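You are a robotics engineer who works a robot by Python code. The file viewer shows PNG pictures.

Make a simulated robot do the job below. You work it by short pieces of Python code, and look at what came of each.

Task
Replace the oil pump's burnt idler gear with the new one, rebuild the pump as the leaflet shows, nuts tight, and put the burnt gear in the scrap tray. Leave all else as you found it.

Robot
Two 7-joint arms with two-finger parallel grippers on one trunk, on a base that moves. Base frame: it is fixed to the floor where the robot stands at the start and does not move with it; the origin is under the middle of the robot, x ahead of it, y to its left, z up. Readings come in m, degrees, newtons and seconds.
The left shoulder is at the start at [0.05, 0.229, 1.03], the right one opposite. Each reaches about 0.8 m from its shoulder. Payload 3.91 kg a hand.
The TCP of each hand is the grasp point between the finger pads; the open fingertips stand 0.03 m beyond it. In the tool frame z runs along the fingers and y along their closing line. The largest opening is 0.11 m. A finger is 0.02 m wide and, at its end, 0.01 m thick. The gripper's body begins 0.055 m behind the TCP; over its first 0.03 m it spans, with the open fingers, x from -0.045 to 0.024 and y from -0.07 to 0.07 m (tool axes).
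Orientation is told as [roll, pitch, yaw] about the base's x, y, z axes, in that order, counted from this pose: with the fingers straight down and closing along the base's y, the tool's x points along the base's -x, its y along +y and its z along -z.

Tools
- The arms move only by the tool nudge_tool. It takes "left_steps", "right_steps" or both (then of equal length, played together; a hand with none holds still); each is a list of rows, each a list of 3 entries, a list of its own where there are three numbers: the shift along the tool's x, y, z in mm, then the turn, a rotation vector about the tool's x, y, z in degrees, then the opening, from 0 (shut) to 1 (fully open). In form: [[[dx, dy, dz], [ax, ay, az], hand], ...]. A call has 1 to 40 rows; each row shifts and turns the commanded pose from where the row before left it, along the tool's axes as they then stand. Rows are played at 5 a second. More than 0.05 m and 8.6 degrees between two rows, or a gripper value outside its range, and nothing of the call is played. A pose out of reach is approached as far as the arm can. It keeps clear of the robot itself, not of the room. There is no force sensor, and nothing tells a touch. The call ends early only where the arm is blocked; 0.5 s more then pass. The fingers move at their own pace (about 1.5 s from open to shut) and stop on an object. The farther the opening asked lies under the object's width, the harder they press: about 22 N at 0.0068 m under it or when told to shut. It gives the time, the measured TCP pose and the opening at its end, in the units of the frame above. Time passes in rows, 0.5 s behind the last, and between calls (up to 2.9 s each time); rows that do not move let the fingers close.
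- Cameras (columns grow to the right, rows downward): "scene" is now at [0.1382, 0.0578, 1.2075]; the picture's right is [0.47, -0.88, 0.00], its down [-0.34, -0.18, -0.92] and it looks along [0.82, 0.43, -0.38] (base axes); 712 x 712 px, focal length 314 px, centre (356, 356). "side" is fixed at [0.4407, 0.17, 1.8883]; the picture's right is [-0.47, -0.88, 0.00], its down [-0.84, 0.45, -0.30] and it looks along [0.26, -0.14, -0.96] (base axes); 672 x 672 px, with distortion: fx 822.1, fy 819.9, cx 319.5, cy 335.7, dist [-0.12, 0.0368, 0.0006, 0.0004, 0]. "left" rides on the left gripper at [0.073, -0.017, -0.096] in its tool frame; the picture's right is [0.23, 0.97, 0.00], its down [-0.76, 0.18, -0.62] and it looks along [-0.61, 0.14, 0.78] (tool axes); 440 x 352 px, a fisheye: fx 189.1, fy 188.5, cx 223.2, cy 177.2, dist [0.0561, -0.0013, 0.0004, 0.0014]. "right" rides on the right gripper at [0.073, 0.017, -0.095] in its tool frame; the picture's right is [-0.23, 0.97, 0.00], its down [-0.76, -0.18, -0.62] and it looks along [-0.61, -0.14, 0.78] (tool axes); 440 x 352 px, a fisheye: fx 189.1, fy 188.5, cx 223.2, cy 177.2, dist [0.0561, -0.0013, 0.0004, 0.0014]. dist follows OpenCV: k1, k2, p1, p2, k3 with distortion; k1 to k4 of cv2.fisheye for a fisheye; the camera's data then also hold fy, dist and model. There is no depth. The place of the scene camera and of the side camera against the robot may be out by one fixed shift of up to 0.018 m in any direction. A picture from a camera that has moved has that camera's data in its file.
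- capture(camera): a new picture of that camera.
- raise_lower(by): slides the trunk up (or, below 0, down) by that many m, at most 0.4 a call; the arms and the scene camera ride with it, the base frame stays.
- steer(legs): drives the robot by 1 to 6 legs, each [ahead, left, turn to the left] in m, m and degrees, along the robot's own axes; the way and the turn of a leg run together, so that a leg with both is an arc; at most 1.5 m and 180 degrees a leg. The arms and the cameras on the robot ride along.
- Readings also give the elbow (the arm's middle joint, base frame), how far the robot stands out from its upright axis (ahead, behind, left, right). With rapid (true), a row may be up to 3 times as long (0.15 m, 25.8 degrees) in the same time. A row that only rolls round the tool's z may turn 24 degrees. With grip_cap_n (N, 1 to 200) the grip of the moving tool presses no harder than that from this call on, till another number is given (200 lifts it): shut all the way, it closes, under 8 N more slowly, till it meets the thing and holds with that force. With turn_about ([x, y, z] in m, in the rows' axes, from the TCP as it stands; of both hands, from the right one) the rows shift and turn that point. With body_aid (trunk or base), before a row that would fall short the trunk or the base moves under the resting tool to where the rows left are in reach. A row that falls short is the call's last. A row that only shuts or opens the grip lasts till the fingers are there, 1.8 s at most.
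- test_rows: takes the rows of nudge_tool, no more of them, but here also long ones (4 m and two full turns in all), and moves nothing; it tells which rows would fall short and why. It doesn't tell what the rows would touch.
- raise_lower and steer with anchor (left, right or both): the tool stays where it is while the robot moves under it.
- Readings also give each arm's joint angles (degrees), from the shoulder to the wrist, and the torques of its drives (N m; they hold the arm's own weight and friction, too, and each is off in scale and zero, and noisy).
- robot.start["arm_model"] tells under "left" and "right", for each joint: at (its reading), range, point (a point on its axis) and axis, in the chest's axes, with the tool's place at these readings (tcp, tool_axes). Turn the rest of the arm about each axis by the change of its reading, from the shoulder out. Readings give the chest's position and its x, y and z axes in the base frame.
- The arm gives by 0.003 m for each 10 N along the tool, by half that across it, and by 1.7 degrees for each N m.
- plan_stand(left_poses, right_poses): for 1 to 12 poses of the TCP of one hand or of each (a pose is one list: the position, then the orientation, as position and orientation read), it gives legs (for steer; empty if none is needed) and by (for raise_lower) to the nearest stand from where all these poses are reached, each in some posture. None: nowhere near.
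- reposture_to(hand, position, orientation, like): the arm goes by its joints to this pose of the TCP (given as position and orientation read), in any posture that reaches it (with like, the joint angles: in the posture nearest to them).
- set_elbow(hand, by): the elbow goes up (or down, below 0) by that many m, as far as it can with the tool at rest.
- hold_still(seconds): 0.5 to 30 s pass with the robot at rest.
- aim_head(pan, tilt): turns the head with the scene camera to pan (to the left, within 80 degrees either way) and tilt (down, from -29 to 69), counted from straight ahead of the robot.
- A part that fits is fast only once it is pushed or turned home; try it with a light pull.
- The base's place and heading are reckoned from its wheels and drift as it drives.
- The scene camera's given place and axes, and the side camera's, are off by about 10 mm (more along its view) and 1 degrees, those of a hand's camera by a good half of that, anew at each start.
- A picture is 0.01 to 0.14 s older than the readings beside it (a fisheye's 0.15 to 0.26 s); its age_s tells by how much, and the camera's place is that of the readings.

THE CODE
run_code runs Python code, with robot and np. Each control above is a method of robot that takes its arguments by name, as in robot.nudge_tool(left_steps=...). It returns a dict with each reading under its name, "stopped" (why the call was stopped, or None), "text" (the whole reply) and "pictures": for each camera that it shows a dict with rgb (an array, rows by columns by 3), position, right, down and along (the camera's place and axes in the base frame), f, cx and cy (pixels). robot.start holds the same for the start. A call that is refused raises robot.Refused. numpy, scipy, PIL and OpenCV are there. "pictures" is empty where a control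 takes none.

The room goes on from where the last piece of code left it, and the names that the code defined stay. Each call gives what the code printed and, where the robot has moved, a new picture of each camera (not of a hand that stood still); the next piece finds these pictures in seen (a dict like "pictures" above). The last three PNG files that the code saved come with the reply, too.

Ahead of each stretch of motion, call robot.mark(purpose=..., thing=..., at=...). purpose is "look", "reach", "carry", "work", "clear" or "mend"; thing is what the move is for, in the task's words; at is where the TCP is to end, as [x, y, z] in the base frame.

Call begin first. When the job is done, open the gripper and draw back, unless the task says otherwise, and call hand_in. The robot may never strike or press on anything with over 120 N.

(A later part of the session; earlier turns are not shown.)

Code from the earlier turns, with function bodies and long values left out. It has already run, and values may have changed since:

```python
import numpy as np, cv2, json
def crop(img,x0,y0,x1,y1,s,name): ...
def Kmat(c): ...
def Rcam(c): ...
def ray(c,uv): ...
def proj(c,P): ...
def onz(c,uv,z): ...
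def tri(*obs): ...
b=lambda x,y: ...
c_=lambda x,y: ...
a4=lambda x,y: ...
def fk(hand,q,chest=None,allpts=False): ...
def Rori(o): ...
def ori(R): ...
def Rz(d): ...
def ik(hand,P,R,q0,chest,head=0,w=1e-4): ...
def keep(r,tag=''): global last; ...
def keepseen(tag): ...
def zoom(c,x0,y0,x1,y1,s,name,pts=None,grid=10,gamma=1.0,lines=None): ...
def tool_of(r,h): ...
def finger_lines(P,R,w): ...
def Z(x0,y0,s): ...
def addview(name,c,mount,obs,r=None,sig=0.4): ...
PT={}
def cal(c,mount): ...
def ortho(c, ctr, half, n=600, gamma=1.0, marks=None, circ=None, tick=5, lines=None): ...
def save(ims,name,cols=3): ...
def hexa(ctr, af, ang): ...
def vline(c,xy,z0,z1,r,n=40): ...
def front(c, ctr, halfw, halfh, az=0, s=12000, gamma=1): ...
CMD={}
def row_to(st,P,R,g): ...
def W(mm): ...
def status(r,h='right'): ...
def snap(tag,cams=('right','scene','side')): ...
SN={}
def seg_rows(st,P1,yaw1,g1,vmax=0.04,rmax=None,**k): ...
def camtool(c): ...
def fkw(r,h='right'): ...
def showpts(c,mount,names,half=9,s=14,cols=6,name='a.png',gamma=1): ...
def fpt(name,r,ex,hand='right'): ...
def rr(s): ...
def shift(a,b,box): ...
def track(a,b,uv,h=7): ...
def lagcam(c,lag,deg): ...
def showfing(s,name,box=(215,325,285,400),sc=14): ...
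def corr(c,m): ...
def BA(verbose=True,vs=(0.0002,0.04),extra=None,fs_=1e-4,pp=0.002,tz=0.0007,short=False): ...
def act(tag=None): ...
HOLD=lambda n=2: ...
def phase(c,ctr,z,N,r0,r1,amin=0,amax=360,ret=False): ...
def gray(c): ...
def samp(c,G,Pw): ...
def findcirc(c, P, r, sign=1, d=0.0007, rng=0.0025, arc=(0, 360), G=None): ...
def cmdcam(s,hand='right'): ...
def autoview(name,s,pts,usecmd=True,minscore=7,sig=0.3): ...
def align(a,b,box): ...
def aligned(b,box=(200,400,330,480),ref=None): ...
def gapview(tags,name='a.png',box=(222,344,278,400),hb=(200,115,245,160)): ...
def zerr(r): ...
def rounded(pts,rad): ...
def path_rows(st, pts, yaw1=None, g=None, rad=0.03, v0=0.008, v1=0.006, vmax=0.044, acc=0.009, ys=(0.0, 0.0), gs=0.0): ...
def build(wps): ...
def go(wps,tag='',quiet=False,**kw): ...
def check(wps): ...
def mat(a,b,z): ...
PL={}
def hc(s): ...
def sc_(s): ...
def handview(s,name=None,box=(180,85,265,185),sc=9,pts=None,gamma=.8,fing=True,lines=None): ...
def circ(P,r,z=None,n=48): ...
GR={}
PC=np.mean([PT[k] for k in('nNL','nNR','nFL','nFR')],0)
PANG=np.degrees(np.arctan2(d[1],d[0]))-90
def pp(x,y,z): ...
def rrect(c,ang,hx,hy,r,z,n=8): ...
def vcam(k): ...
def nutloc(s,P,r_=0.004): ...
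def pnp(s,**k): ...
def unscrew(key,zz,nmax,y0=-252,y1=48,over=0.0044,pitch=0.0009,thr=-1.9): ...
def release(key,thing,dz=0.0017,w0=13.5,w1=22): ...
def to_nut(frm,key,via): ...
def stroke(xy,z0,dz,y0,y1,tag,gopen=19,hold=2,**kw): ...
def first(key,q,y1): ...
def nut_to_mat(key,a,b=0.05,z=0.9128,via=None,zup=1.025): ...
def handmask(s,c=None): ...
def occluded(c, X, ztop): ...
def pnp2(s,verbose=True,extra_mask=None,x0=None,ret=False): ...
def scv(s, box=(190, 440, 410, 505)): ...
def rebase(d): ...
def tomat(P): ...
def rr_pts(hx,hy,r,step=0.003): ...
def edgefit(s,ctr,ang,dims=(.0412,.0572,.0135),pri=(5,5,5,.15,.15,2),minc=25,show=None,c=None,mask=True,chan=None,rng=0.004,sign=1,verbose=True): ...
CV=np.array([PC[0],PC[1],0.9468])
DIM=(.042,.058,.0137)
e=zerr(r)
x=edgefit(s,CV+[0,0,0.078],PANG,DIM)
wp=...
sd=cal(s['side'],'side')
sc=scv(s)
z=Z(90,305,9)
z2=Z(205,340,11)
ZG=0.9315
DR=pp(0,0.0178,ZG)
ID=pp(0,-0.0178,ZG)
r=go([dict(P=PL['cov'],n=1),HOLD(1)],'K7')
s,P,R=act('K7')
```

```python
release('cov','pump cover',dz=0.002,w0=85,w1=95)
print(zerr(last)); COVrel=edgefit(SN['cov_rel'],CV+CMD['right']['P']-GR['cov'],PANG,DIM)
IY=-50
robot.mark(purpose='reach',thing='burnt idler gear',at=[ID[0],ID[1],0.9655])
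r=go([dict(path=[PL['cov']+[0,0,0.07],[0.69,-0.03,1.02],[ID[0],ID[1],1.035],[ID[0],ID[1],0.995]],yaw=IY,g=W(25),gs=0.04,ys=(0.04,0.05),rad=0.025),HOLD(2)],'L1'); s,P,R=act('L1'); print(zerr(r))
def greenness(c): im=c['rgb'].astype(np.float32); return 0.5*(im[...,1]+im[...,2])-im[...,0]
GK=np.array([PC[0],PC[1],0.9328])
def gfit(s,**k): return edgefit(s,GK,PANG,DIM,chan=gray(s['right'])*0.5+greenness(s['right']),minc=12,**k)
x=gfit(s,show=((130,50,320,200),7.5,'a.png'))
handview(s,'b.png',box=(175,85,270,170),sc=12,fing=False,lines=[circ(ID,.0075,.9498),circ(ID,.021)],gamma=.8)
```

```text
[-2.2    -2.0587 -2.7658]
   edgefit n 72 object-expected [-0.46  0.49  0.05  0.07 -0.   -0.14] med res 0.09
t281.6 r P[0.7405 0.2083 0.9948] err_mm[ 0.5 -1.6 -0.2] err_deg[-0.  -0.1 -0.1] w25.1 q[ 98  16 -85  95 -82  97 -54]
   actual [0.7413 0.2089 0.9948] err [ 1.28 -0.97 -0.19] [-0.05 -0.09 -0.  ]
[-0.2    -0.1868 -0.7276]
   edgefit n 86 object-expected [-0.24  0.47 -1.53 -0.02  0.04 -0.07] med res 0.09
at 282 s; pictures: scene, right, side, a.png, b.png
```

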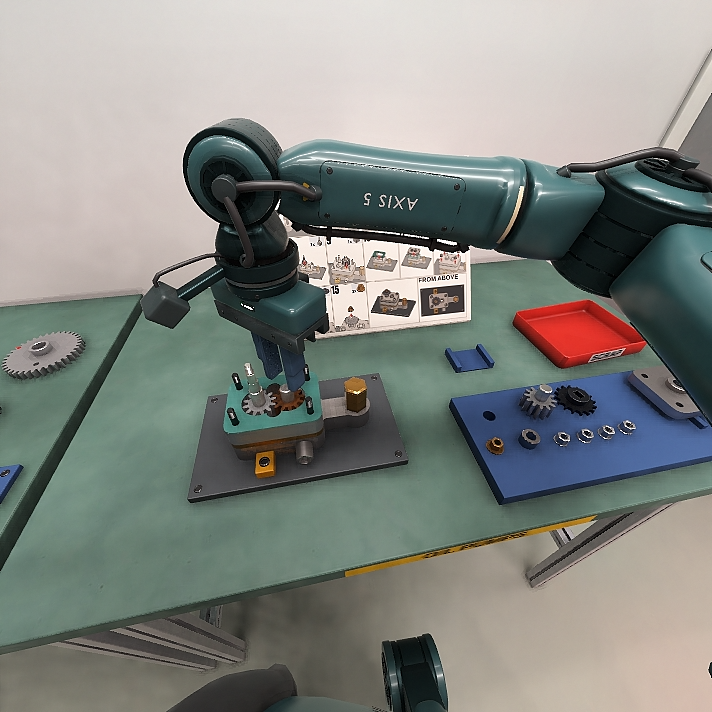

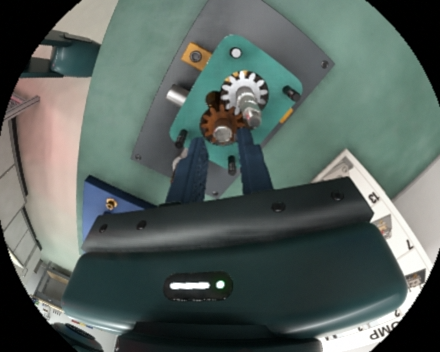

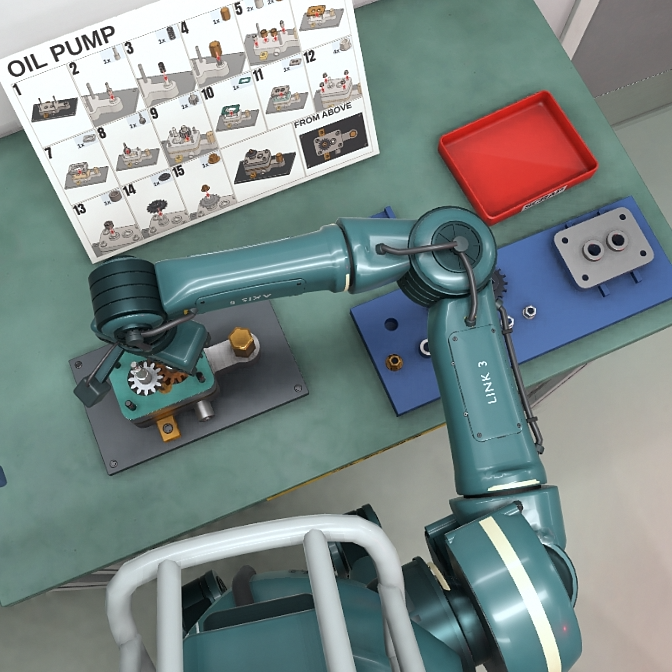

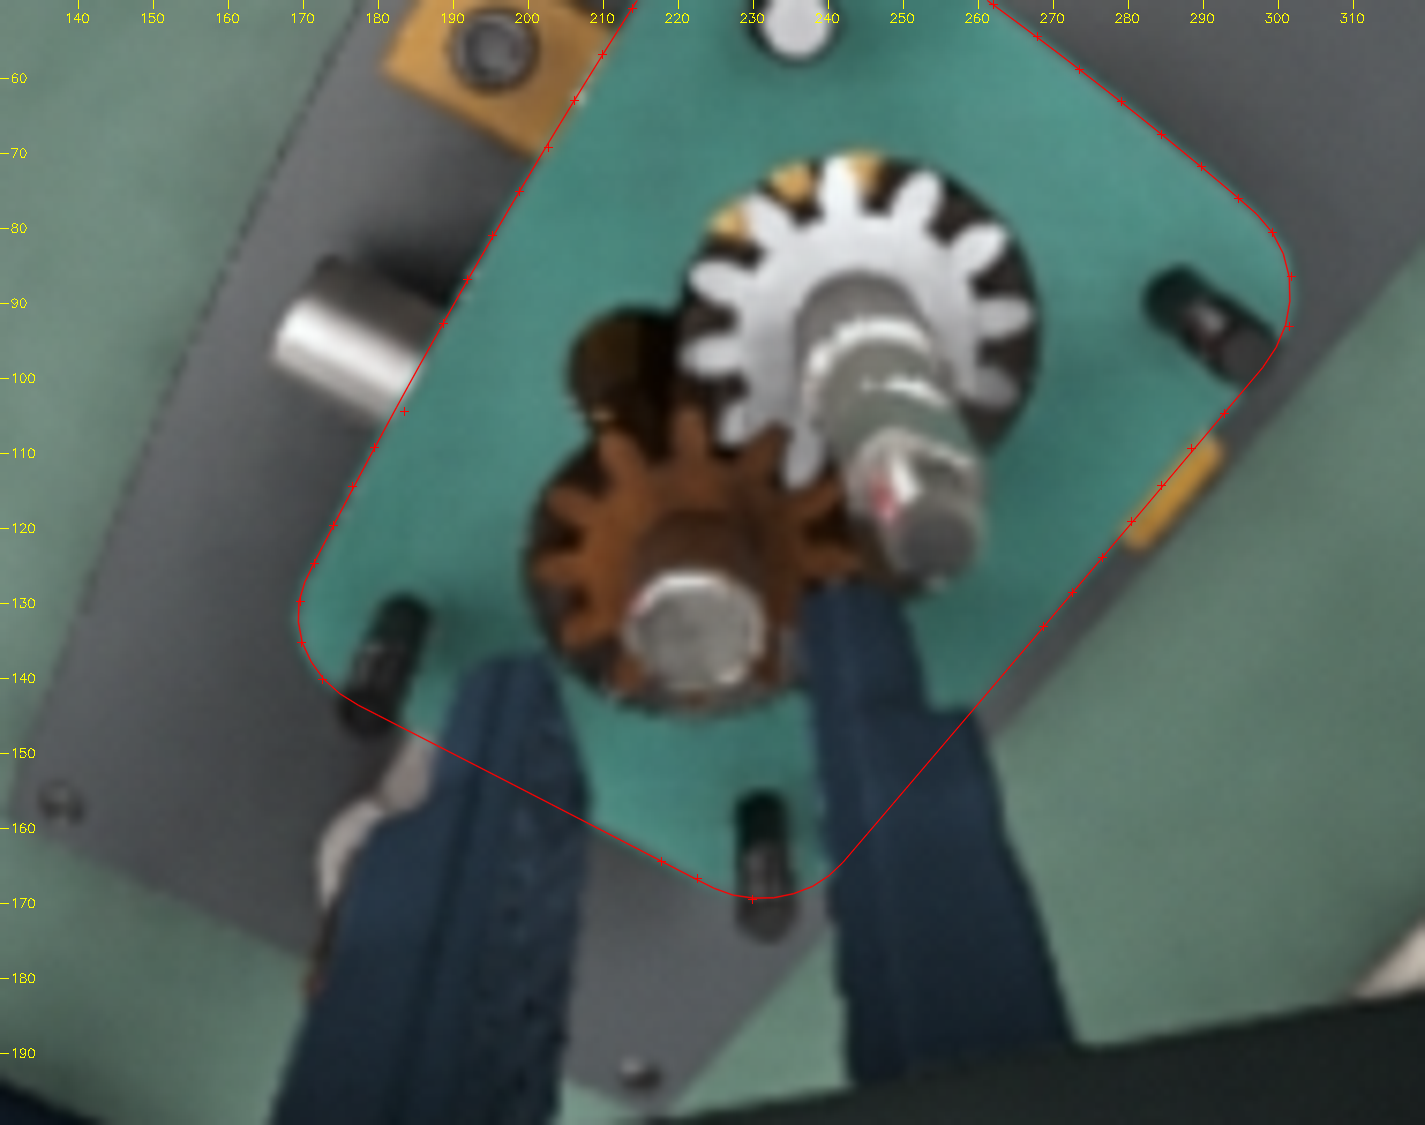

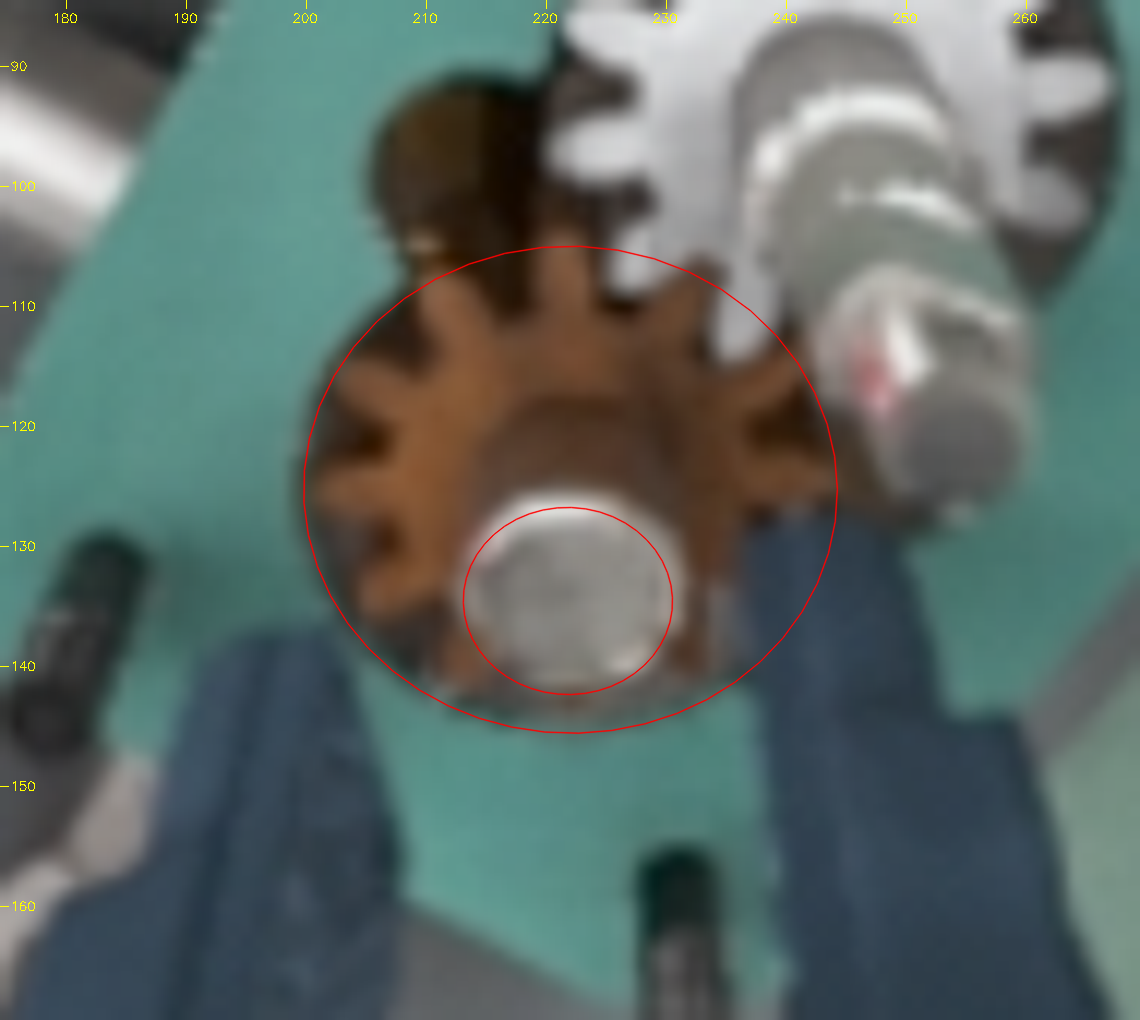

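```python
GR['idl']=np.array([ID[0]-0.0002,ID[1]+0.0004,0.9645])
r=go([dict(P=GR['idl'],n=4),dict(g=0,n=1),HOLD(2)],'L2'); s,P,R=act('L2'); print(zerr(r),r['right_joint torques']); gfit(s)
assert 0.014<r['right_gripper_width']<0.017
robot.mark(purpose='carry',thing='burnt idler gear',at=[0.785,-0.30,0.94])
r=go([dict(P=GR['idl']+[0,0,0.008],n=4),HOLD(1)],'L3'); s,P,R=act('L3'); print(zerr(r),r['right_joint torques']); gfit(s)
save([handview(SN[t],box=(175,85,270,180),sc=8,fing=False,gamma=.7) for t in('L2','L3')],'a.png')
save([zoom(scv(SN[t]),215,355,330,445,6.5,None,gamma=.8) for t in('L2','L3')],'b.png')
```

```text
t283.9 r P[0.7404 0.2092 0.9637] err_mm[ 0.6 -1.1 -0.8] err_deg[-0.  -0.1 -0.1] w15.4 q[ 96  16 -88  96 -84  93 -54]
   actual [0.7414 0.2108 0.9641] err [ 1.62  0.5  -0.41] [-0.11 -0.09 -0.05]
[-0.8    -0.4137 -1.5682] [9.65, 0.29, 5.88, -0.01, 0.08, -0.05, 0.0]
   edgefit n 77 object-expected [-0.38  0.01 -0.42  0.09 -0.05 -0.03] med res 0.13
t285.1 r P[0.7395 0.2089 0.9726] err_mm[-0.3 -1.4  0.1] err_deg[-0.2 -0.1  0. ] w15.4 q[ 96  16 -87  96 -84  94 -54]
   actual [0.7403 0.2084 0.9714] err [ 0.48 -1.91 -1.09] [-0.09  0.   -0.12]
[ 0.1    -1.0925 -0.4727] [10.79, 0.64, 6.76, -0.19, 0.06, 0.07, -0.01]
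   edgefit n 84 object-expected [-0.26  0.23 -0.29  0.08 -0.04 -0.11] med res 0.12
at 285 s; pictures: scene, right, side, a.png, b.png
```

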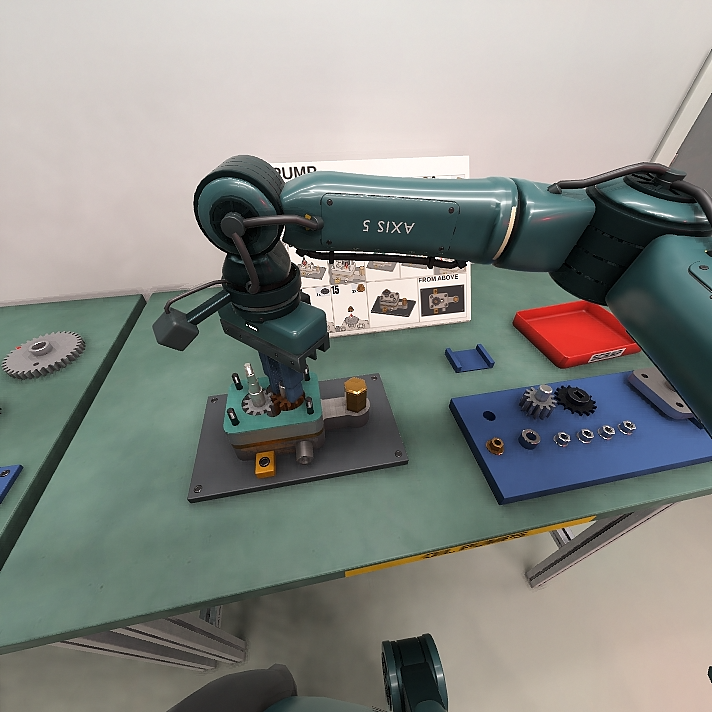

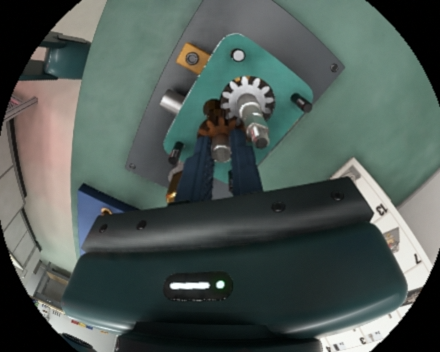

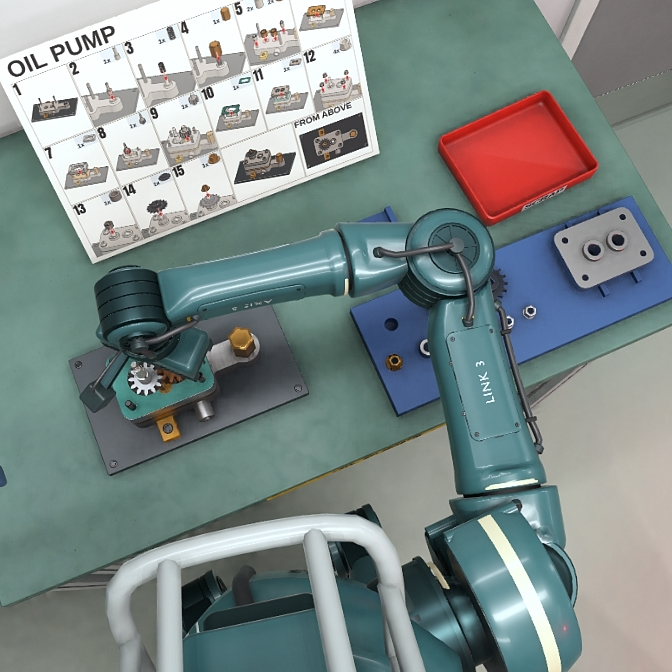

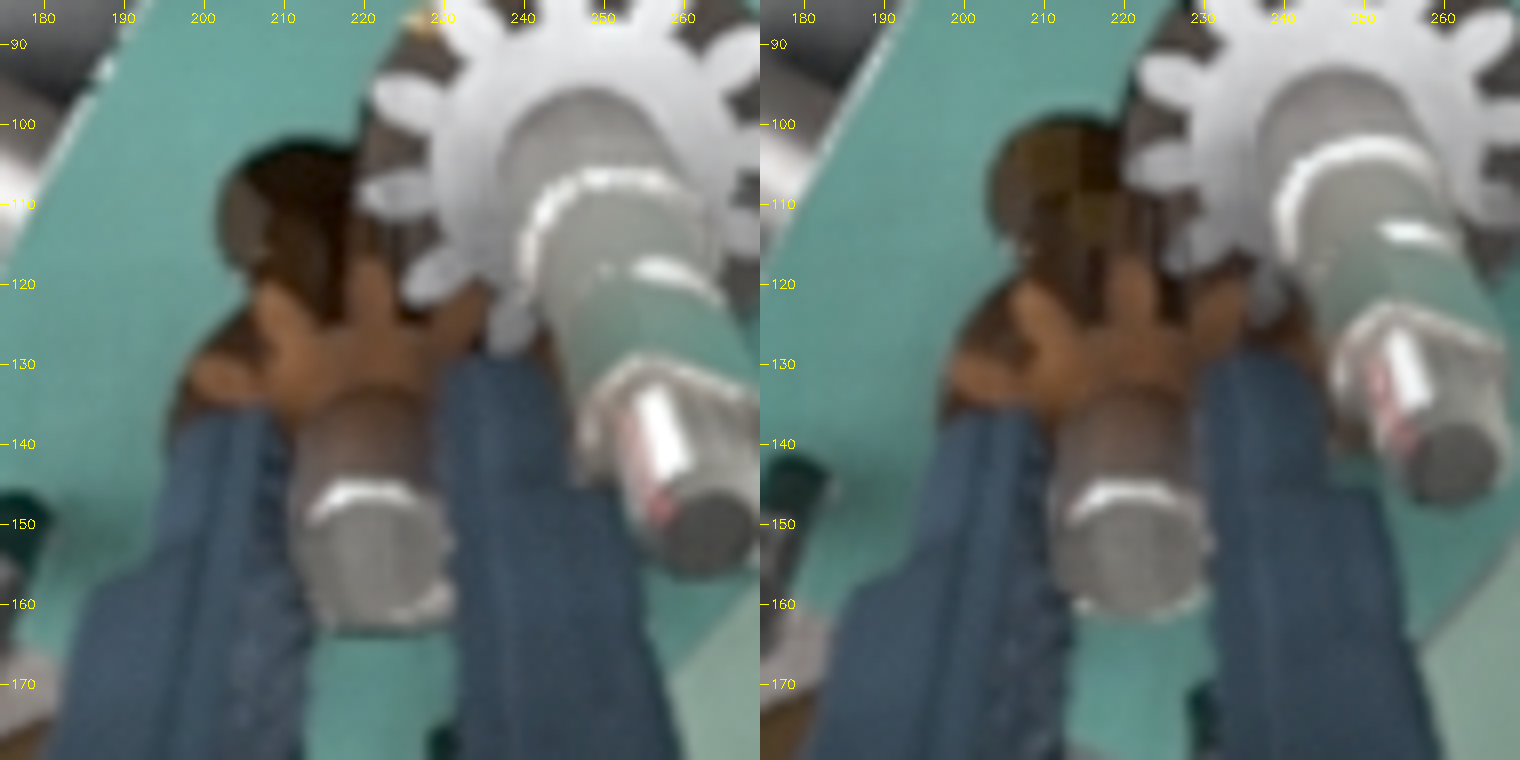

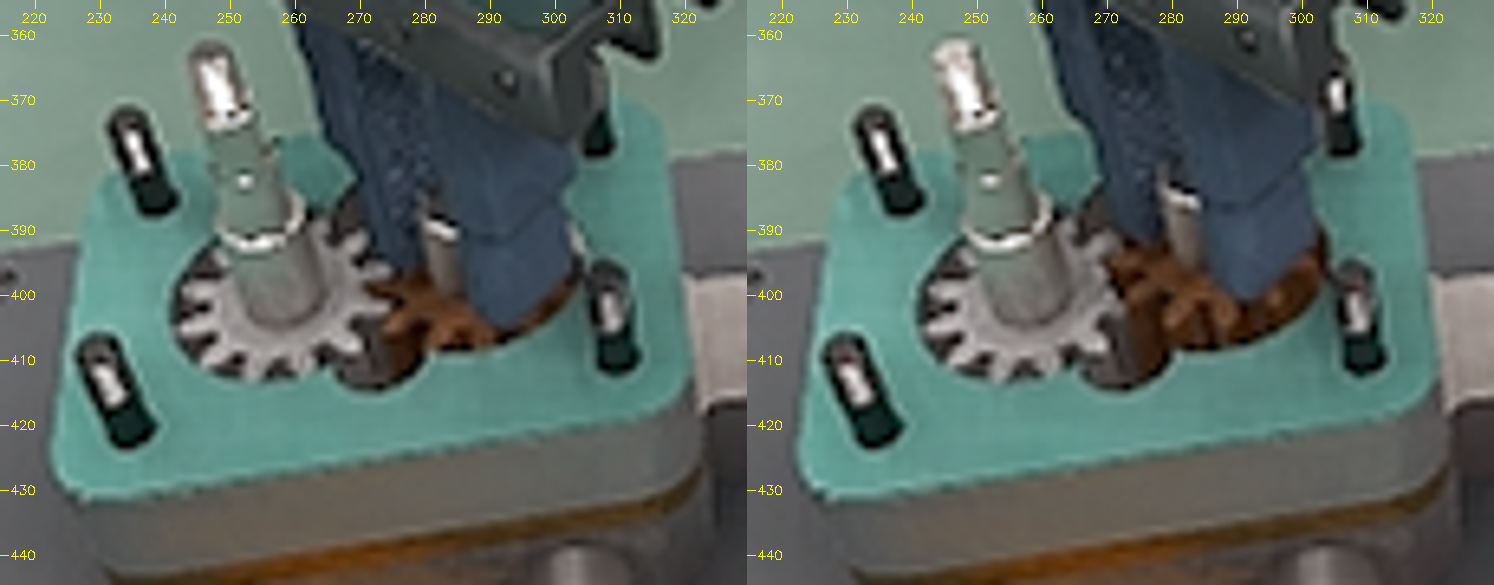

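```python
r=go([dict(P=GR['idl']+[0,0,0.028],n=4),HOLD(1)],'L4'); s=snap('L4'); print(zerr(r),r['right_joint torques']); gfit(s)
r=go([dict(P=GR['idl']+[0,0,0.080],n=5),HOLD(1)],'L5'); s=snap('L5'); print(zerr(r),r['right_joint torques']); gfit(s)
save([zoom(scv(SN[t]),215,325,330,445,6.5,None,gamma=.7) for t in('L4','L5')],'a.png')
save([front(scv(s),[ID[0],ID[1],0.99],0.035,0.05,az=-1,s=9000,gamma=.7)],'b.png')
```

```text
t286.2 r P[0.74   0.2091 0.9915] err_mm[ 0.2 -1.2 -1. ] err_deg[-0.2 -0.1  0. ] w15.4 q[ 98  16 -86  95 -82  96 -54]
[-1.     -1.9071 -1.2325] [10.35, 0.39, 6.85, -0.56, 0.05, 0.02, 0.0]
   edgefit n 86 object-expected [-0.95  0.26  3.17  0.61 -0.05 -0.05] med res 0.14
t287.6 r P[0.7399 0.2099 1.0453] err_mm[ 0.1 -0.4  0.8] err_deg[-0.2 -0.1  0. ] w15.4 q[103  15 -82  92 -77 101 -55]
[0.8   0.869 0.713] [9.79, 1.38, 6.1, -0.59, 0.01, -0.03, 0.0]
   edgefit n 91 object-expected [-0.6   0.01  0.05  0.02 -1.57 -0.17] med res 0.09
at 288 s; pictures: scene, right, side, a.png, b.png
```

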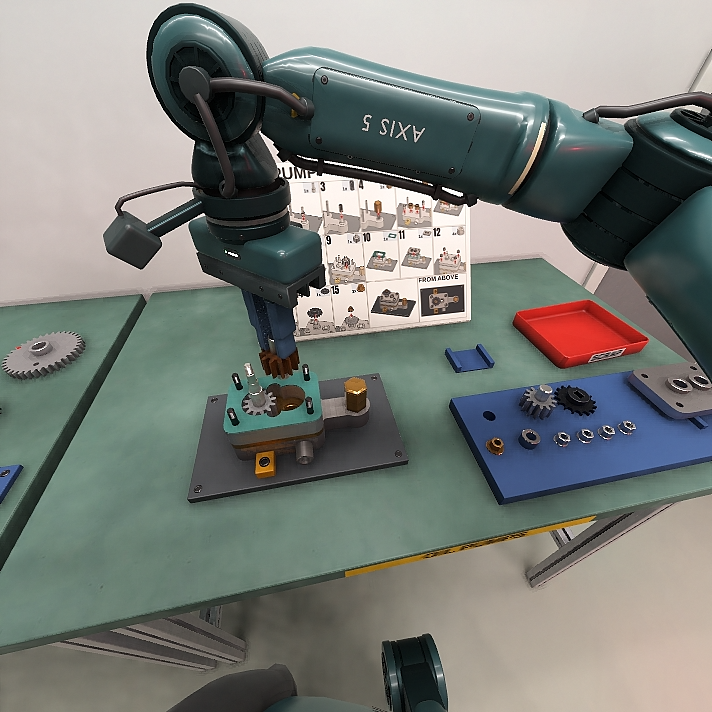

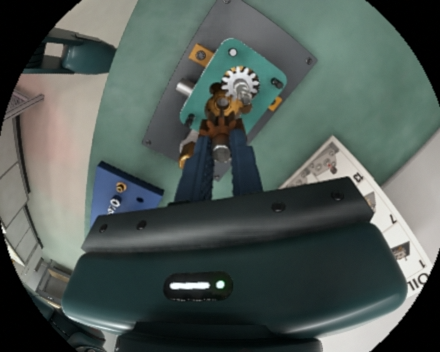

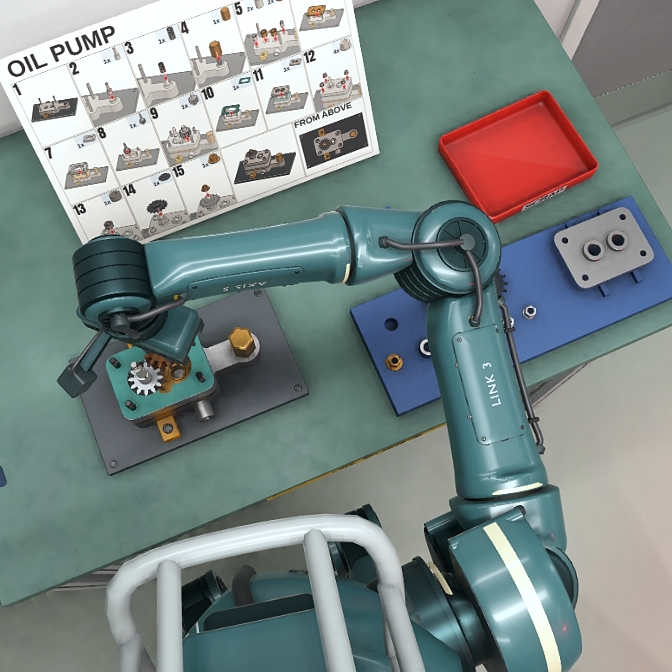

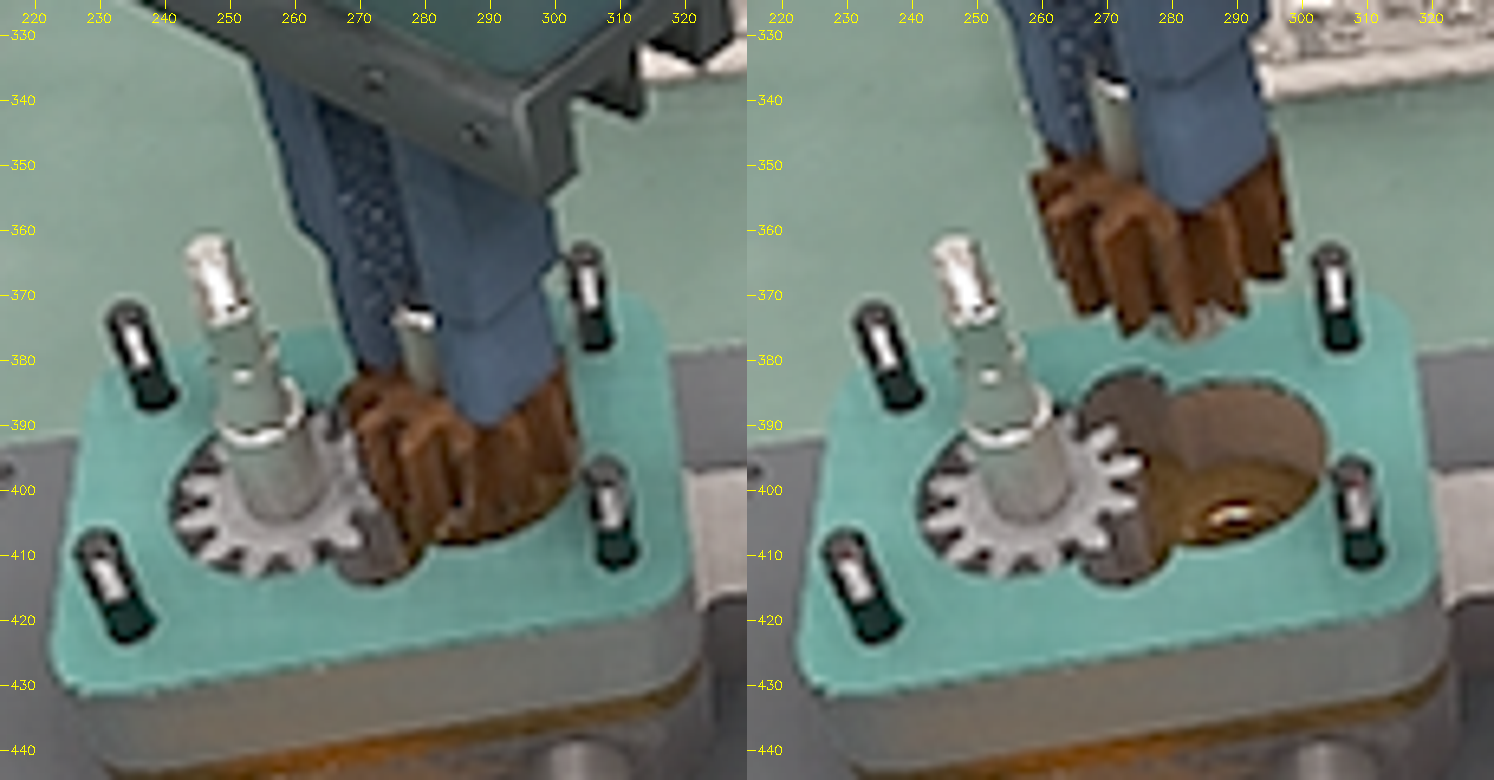

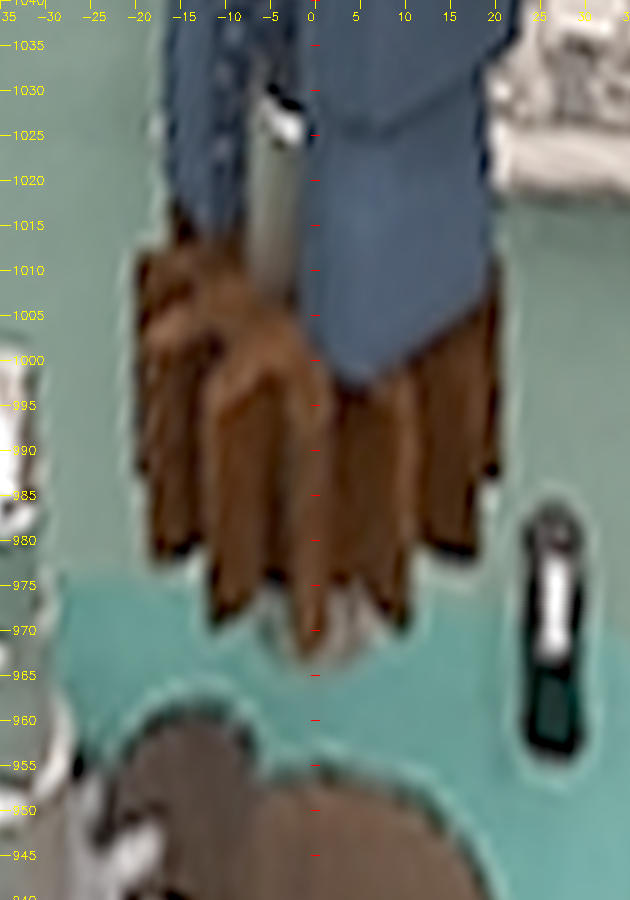

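```python
PL['old']=np.array([0.785,-0.300,0.9365])
wp=[dict(path=[[0.75,0.1,1.045],[0.78,-0.25,1.02],PL['old']+[0,0,0.04],PL['old']],yaw=-60,v0=0.006,v1=0.003,rad=0.04),HOLD(1)]
check(wp)
r=go(wp,'L6'); s=snap('L6'); print(zerr(r),r['right_joint torques'])
sd=cal(s['side'],'side'); sc=scv(s); NG=PT['gear'].copy()
save([ortho(sd,[*PC[:2],ZG],0.05,760,lines=[circ(DR,.021),circ(ID,.021)],marks=[DR,ID]),ortho(sd,[*ID[:2],0.9065],0.025,760,circ=[.008,.021])],'a.png')
zoom(s['scene'],500,240,660,375,8,'b.png')
```

```text
18 rows every row is in reach
t291.5 r P[ 0.7882 -0.3013  0.9355] err_mm[ 3.2 -1.3 -1. ] err_deg[ 0.1 -0.2  0.3] w15.4 q[  88   63  -84   64  -93   94 -124]
[-1.     -0.6487 -0.2726] [8.65, 0.19, 5.44, 0.27, 0.02, -0.03, -0.06]
at 292 s; pictures: scene, right, side, a.png, b.png
```

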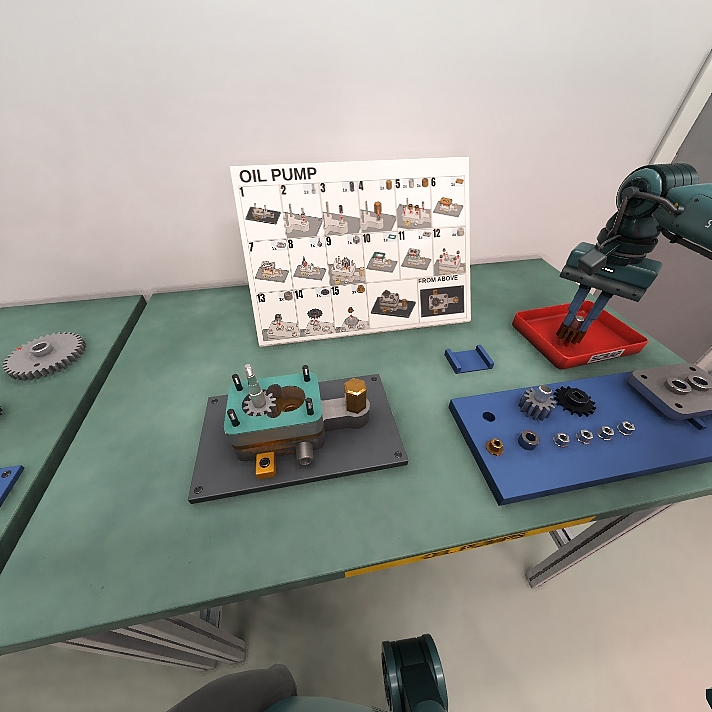

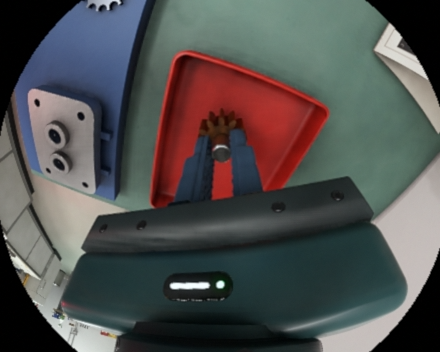

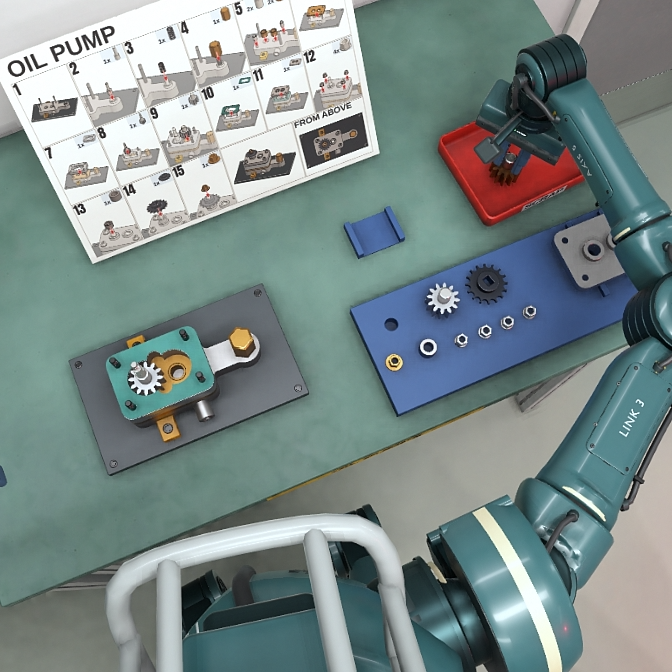

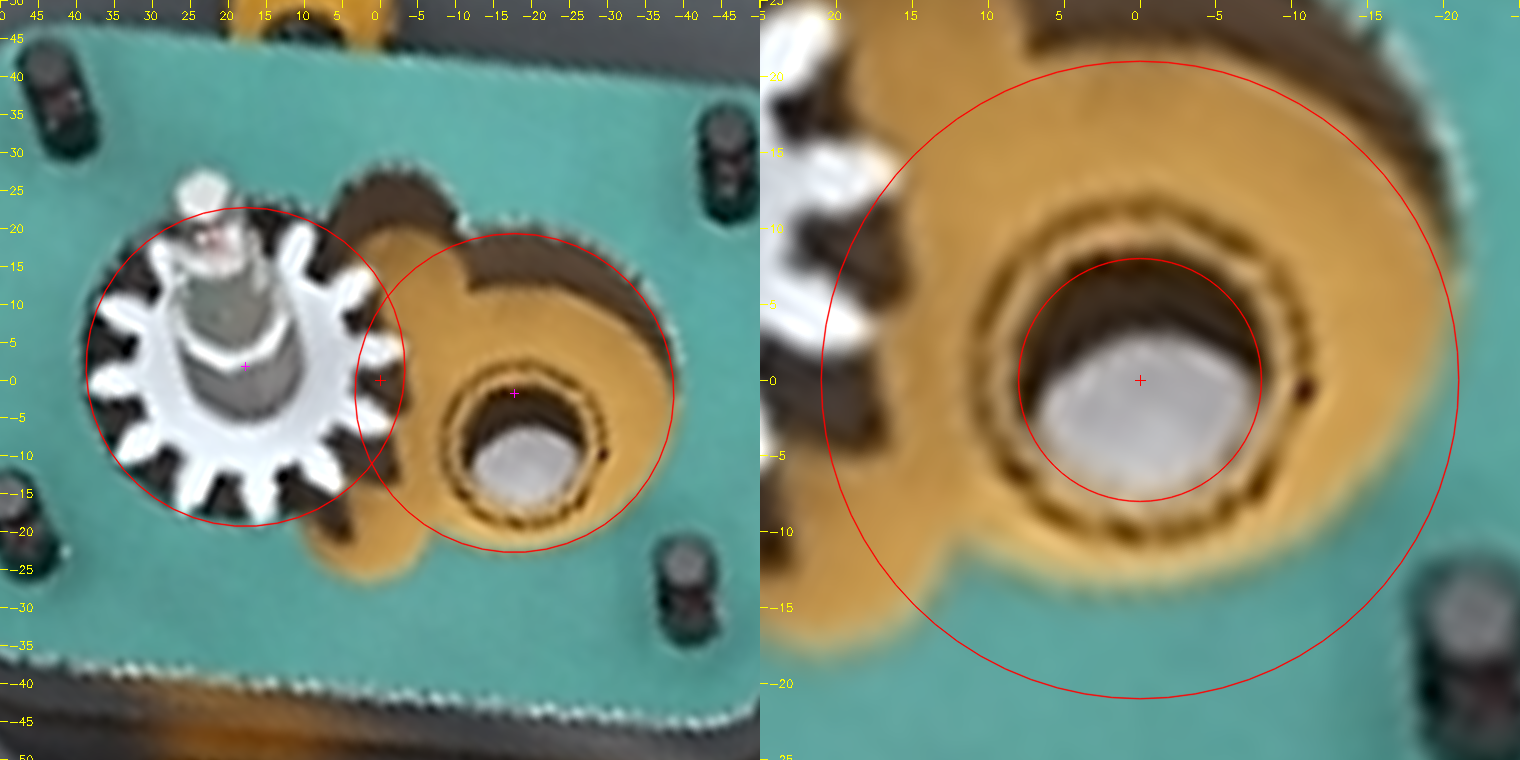

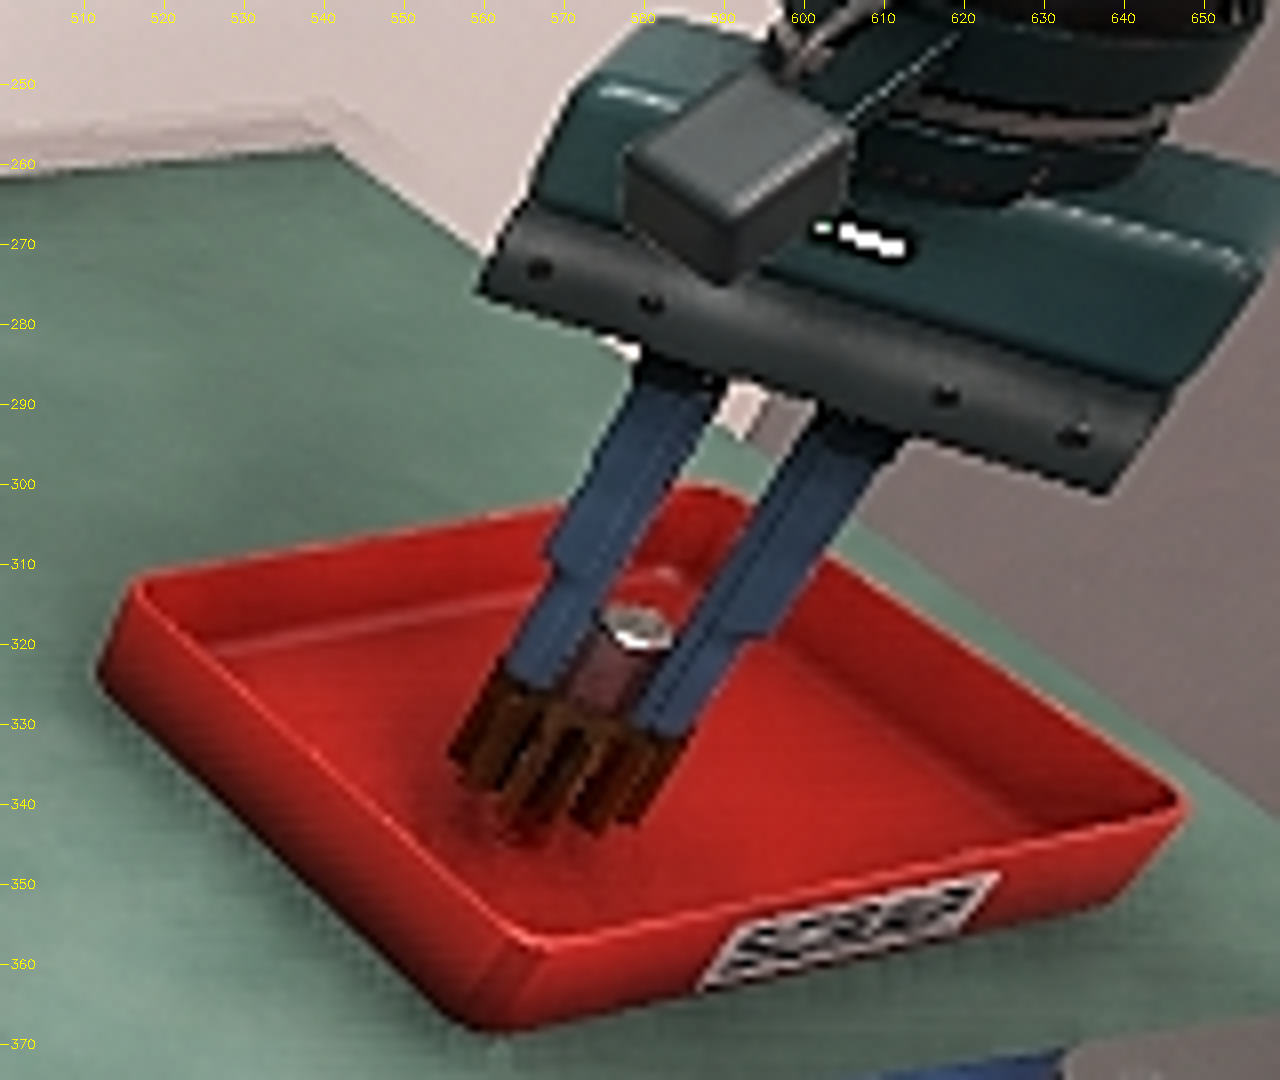

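```python
PL['old'][2]=0.9335
r=go([dict(P=PL['old'],n=2),HOLD(1)],'L7'); s=snap('L7'); print(zerr(r),r['right_joint torques'])
def gphase(c,ctr,z,bright=True,r0=0.0155,r1=0.0195,amin=0,amax=360):
    a,m=phase(c,ctr,z,12,r0,r1,amin,amax); return ((a+15)%30 if bright else a),m
for t in('K6','L6','L7'): print(t,'drive',gphase(cal(SN[t]['side'],'side'),DR+[0.0005,0,0],ZG,amin=50,amax=330))
print('old',gphase(cal(SN['K6']['side'],'side'),ID+[0.0005,0,0],ZG,amin=130,amax=400))
print(NG)
for t in('nNR_down','nNL_down','F5'):
    q,sc=findcirc(hc(SN[t]),NG,0.008,-1,rng=0.005); print(t,q,sc,gphase(hc(SN[t]),q,NG[2]-0.0183))
print('side',gphase(sd,NG,NG[2]-0.0183))
save([ortho(c,NG-[0,0,0.0183],0.027,500,circ=[.008,.021]) for c in(sd,hc(SN['nNL_down']),hc(SN['nNR_down']))],'a.png')
```

```text
t292.2 r P[ 0.7878 -0.301   0.9355] err_mm[ 2.8 -1.   2. ] err_deg[-0.2 -0.5  0.4] w15.4 q[  88   63  -84   65  -93   94 -124]
[2.     1.4612 2.4907] [6.33, 0.55, 3.94, 1.02, 0.25, 0.13, 0.05]
K6 drive (6.439999999999998, 0.198)
L6 drive (6.280000000000001, 0.197)
L7 drive (6.269999999999996, 0.197)
old (28.2, 0.161)
[ 0.6677 -0.1248  0.9228]
nNR_down [ 0.6635 -0.1272  0.9228] 6.292733669281006 (22.78, 0.1)
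nNL_down [ 0.6659 -0.128   0.9228] 3.5580267906188965 (26.72, 0.105)
F5 [ 0.6664 -0.1265  0.9228] 5.5875420570373535 (25.9, 0.114)
side (23.78, 0.179)
at 292 s; pictures: scene, side, a.png
```

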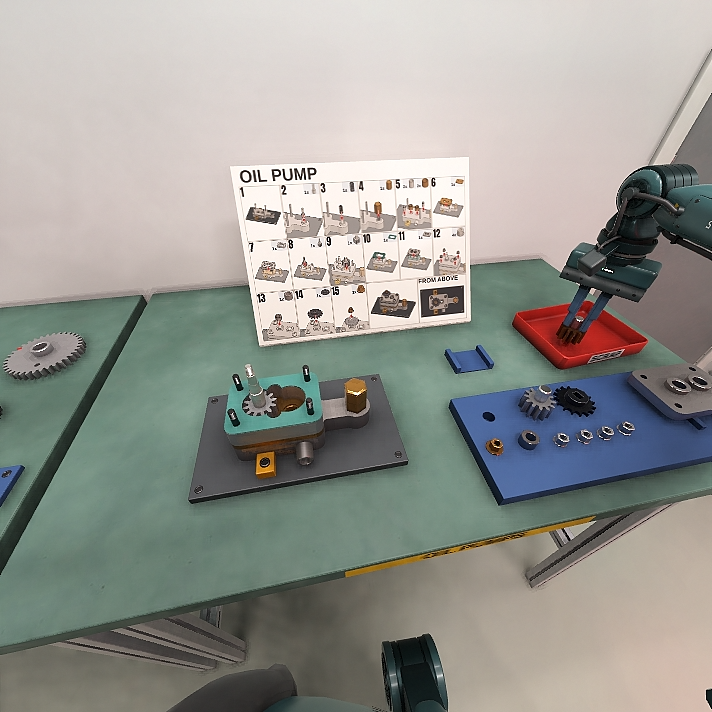

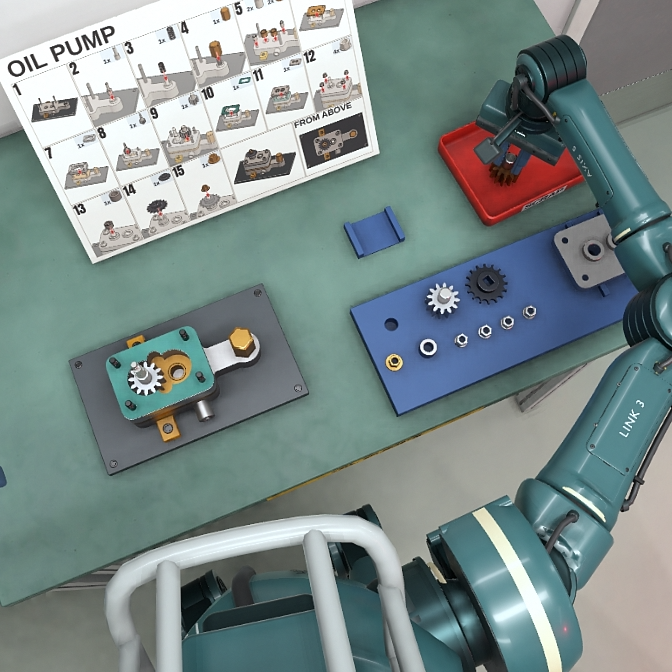

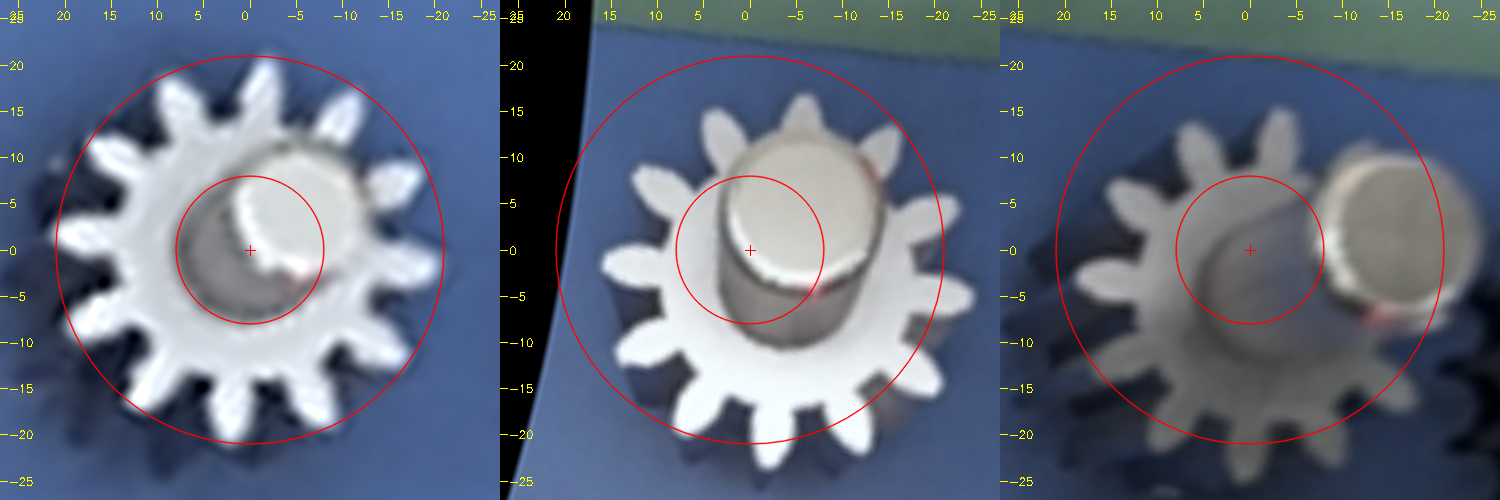

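```python
release('old','burnt idler gear',dz=0.0026,w0=16.5,w1=28)
NG=np.array([0.6652,-0.1272,0.9222]); NY=IY-4.5
robot.mark(purpose='reach',thing='new idler gear',at=[NG[0],NG[1],0.937])
r=go([dict(path=[PL['old']+[0,0,0.055],[NG[0],NG[1],1.0],[NG[0],NG[1],0.9674]],yaw=NY,g=W(25),gs=0.05,ys=(0.03,0.01),rad=0.022,v0=0.006),HOLD(2)],'M1'); s,P,R=act('M1'); print(zerr(r))
save([handview(SN['L1'],box=(190,95,255,155),sc=11,fing=False,lines=[circ(ID,.008,.9498),circ(ID,.021)],gamma=.8),handview(s,box=(190,95,255,155),sc=11,fing=False,lines=[circ(NG,.008),circ(NG,.021,NG[2]-.0183)],gamma=.8)],'a.png')
zoom(s['scene'],500,280,660,375,7,'b.png')
```

```text
t295.8 r P[ 0.6667 -0.1285  0.9646] err_mm[ 1.5 -1.3 -2.8] err_deg[-0.1  0.  -0. ] w25.4 q[ 89  77 -78 118 -85 100 -89]
   actual [ 0.6667 -0.1292  0.9638] err [ 1.46 -2.03 -3.61] [-0.15 -0.   -0.05]
[-2.8    -3.6084 -2.9105]
at 296 s; pictures: scene, right, side, a.png, b.png
```

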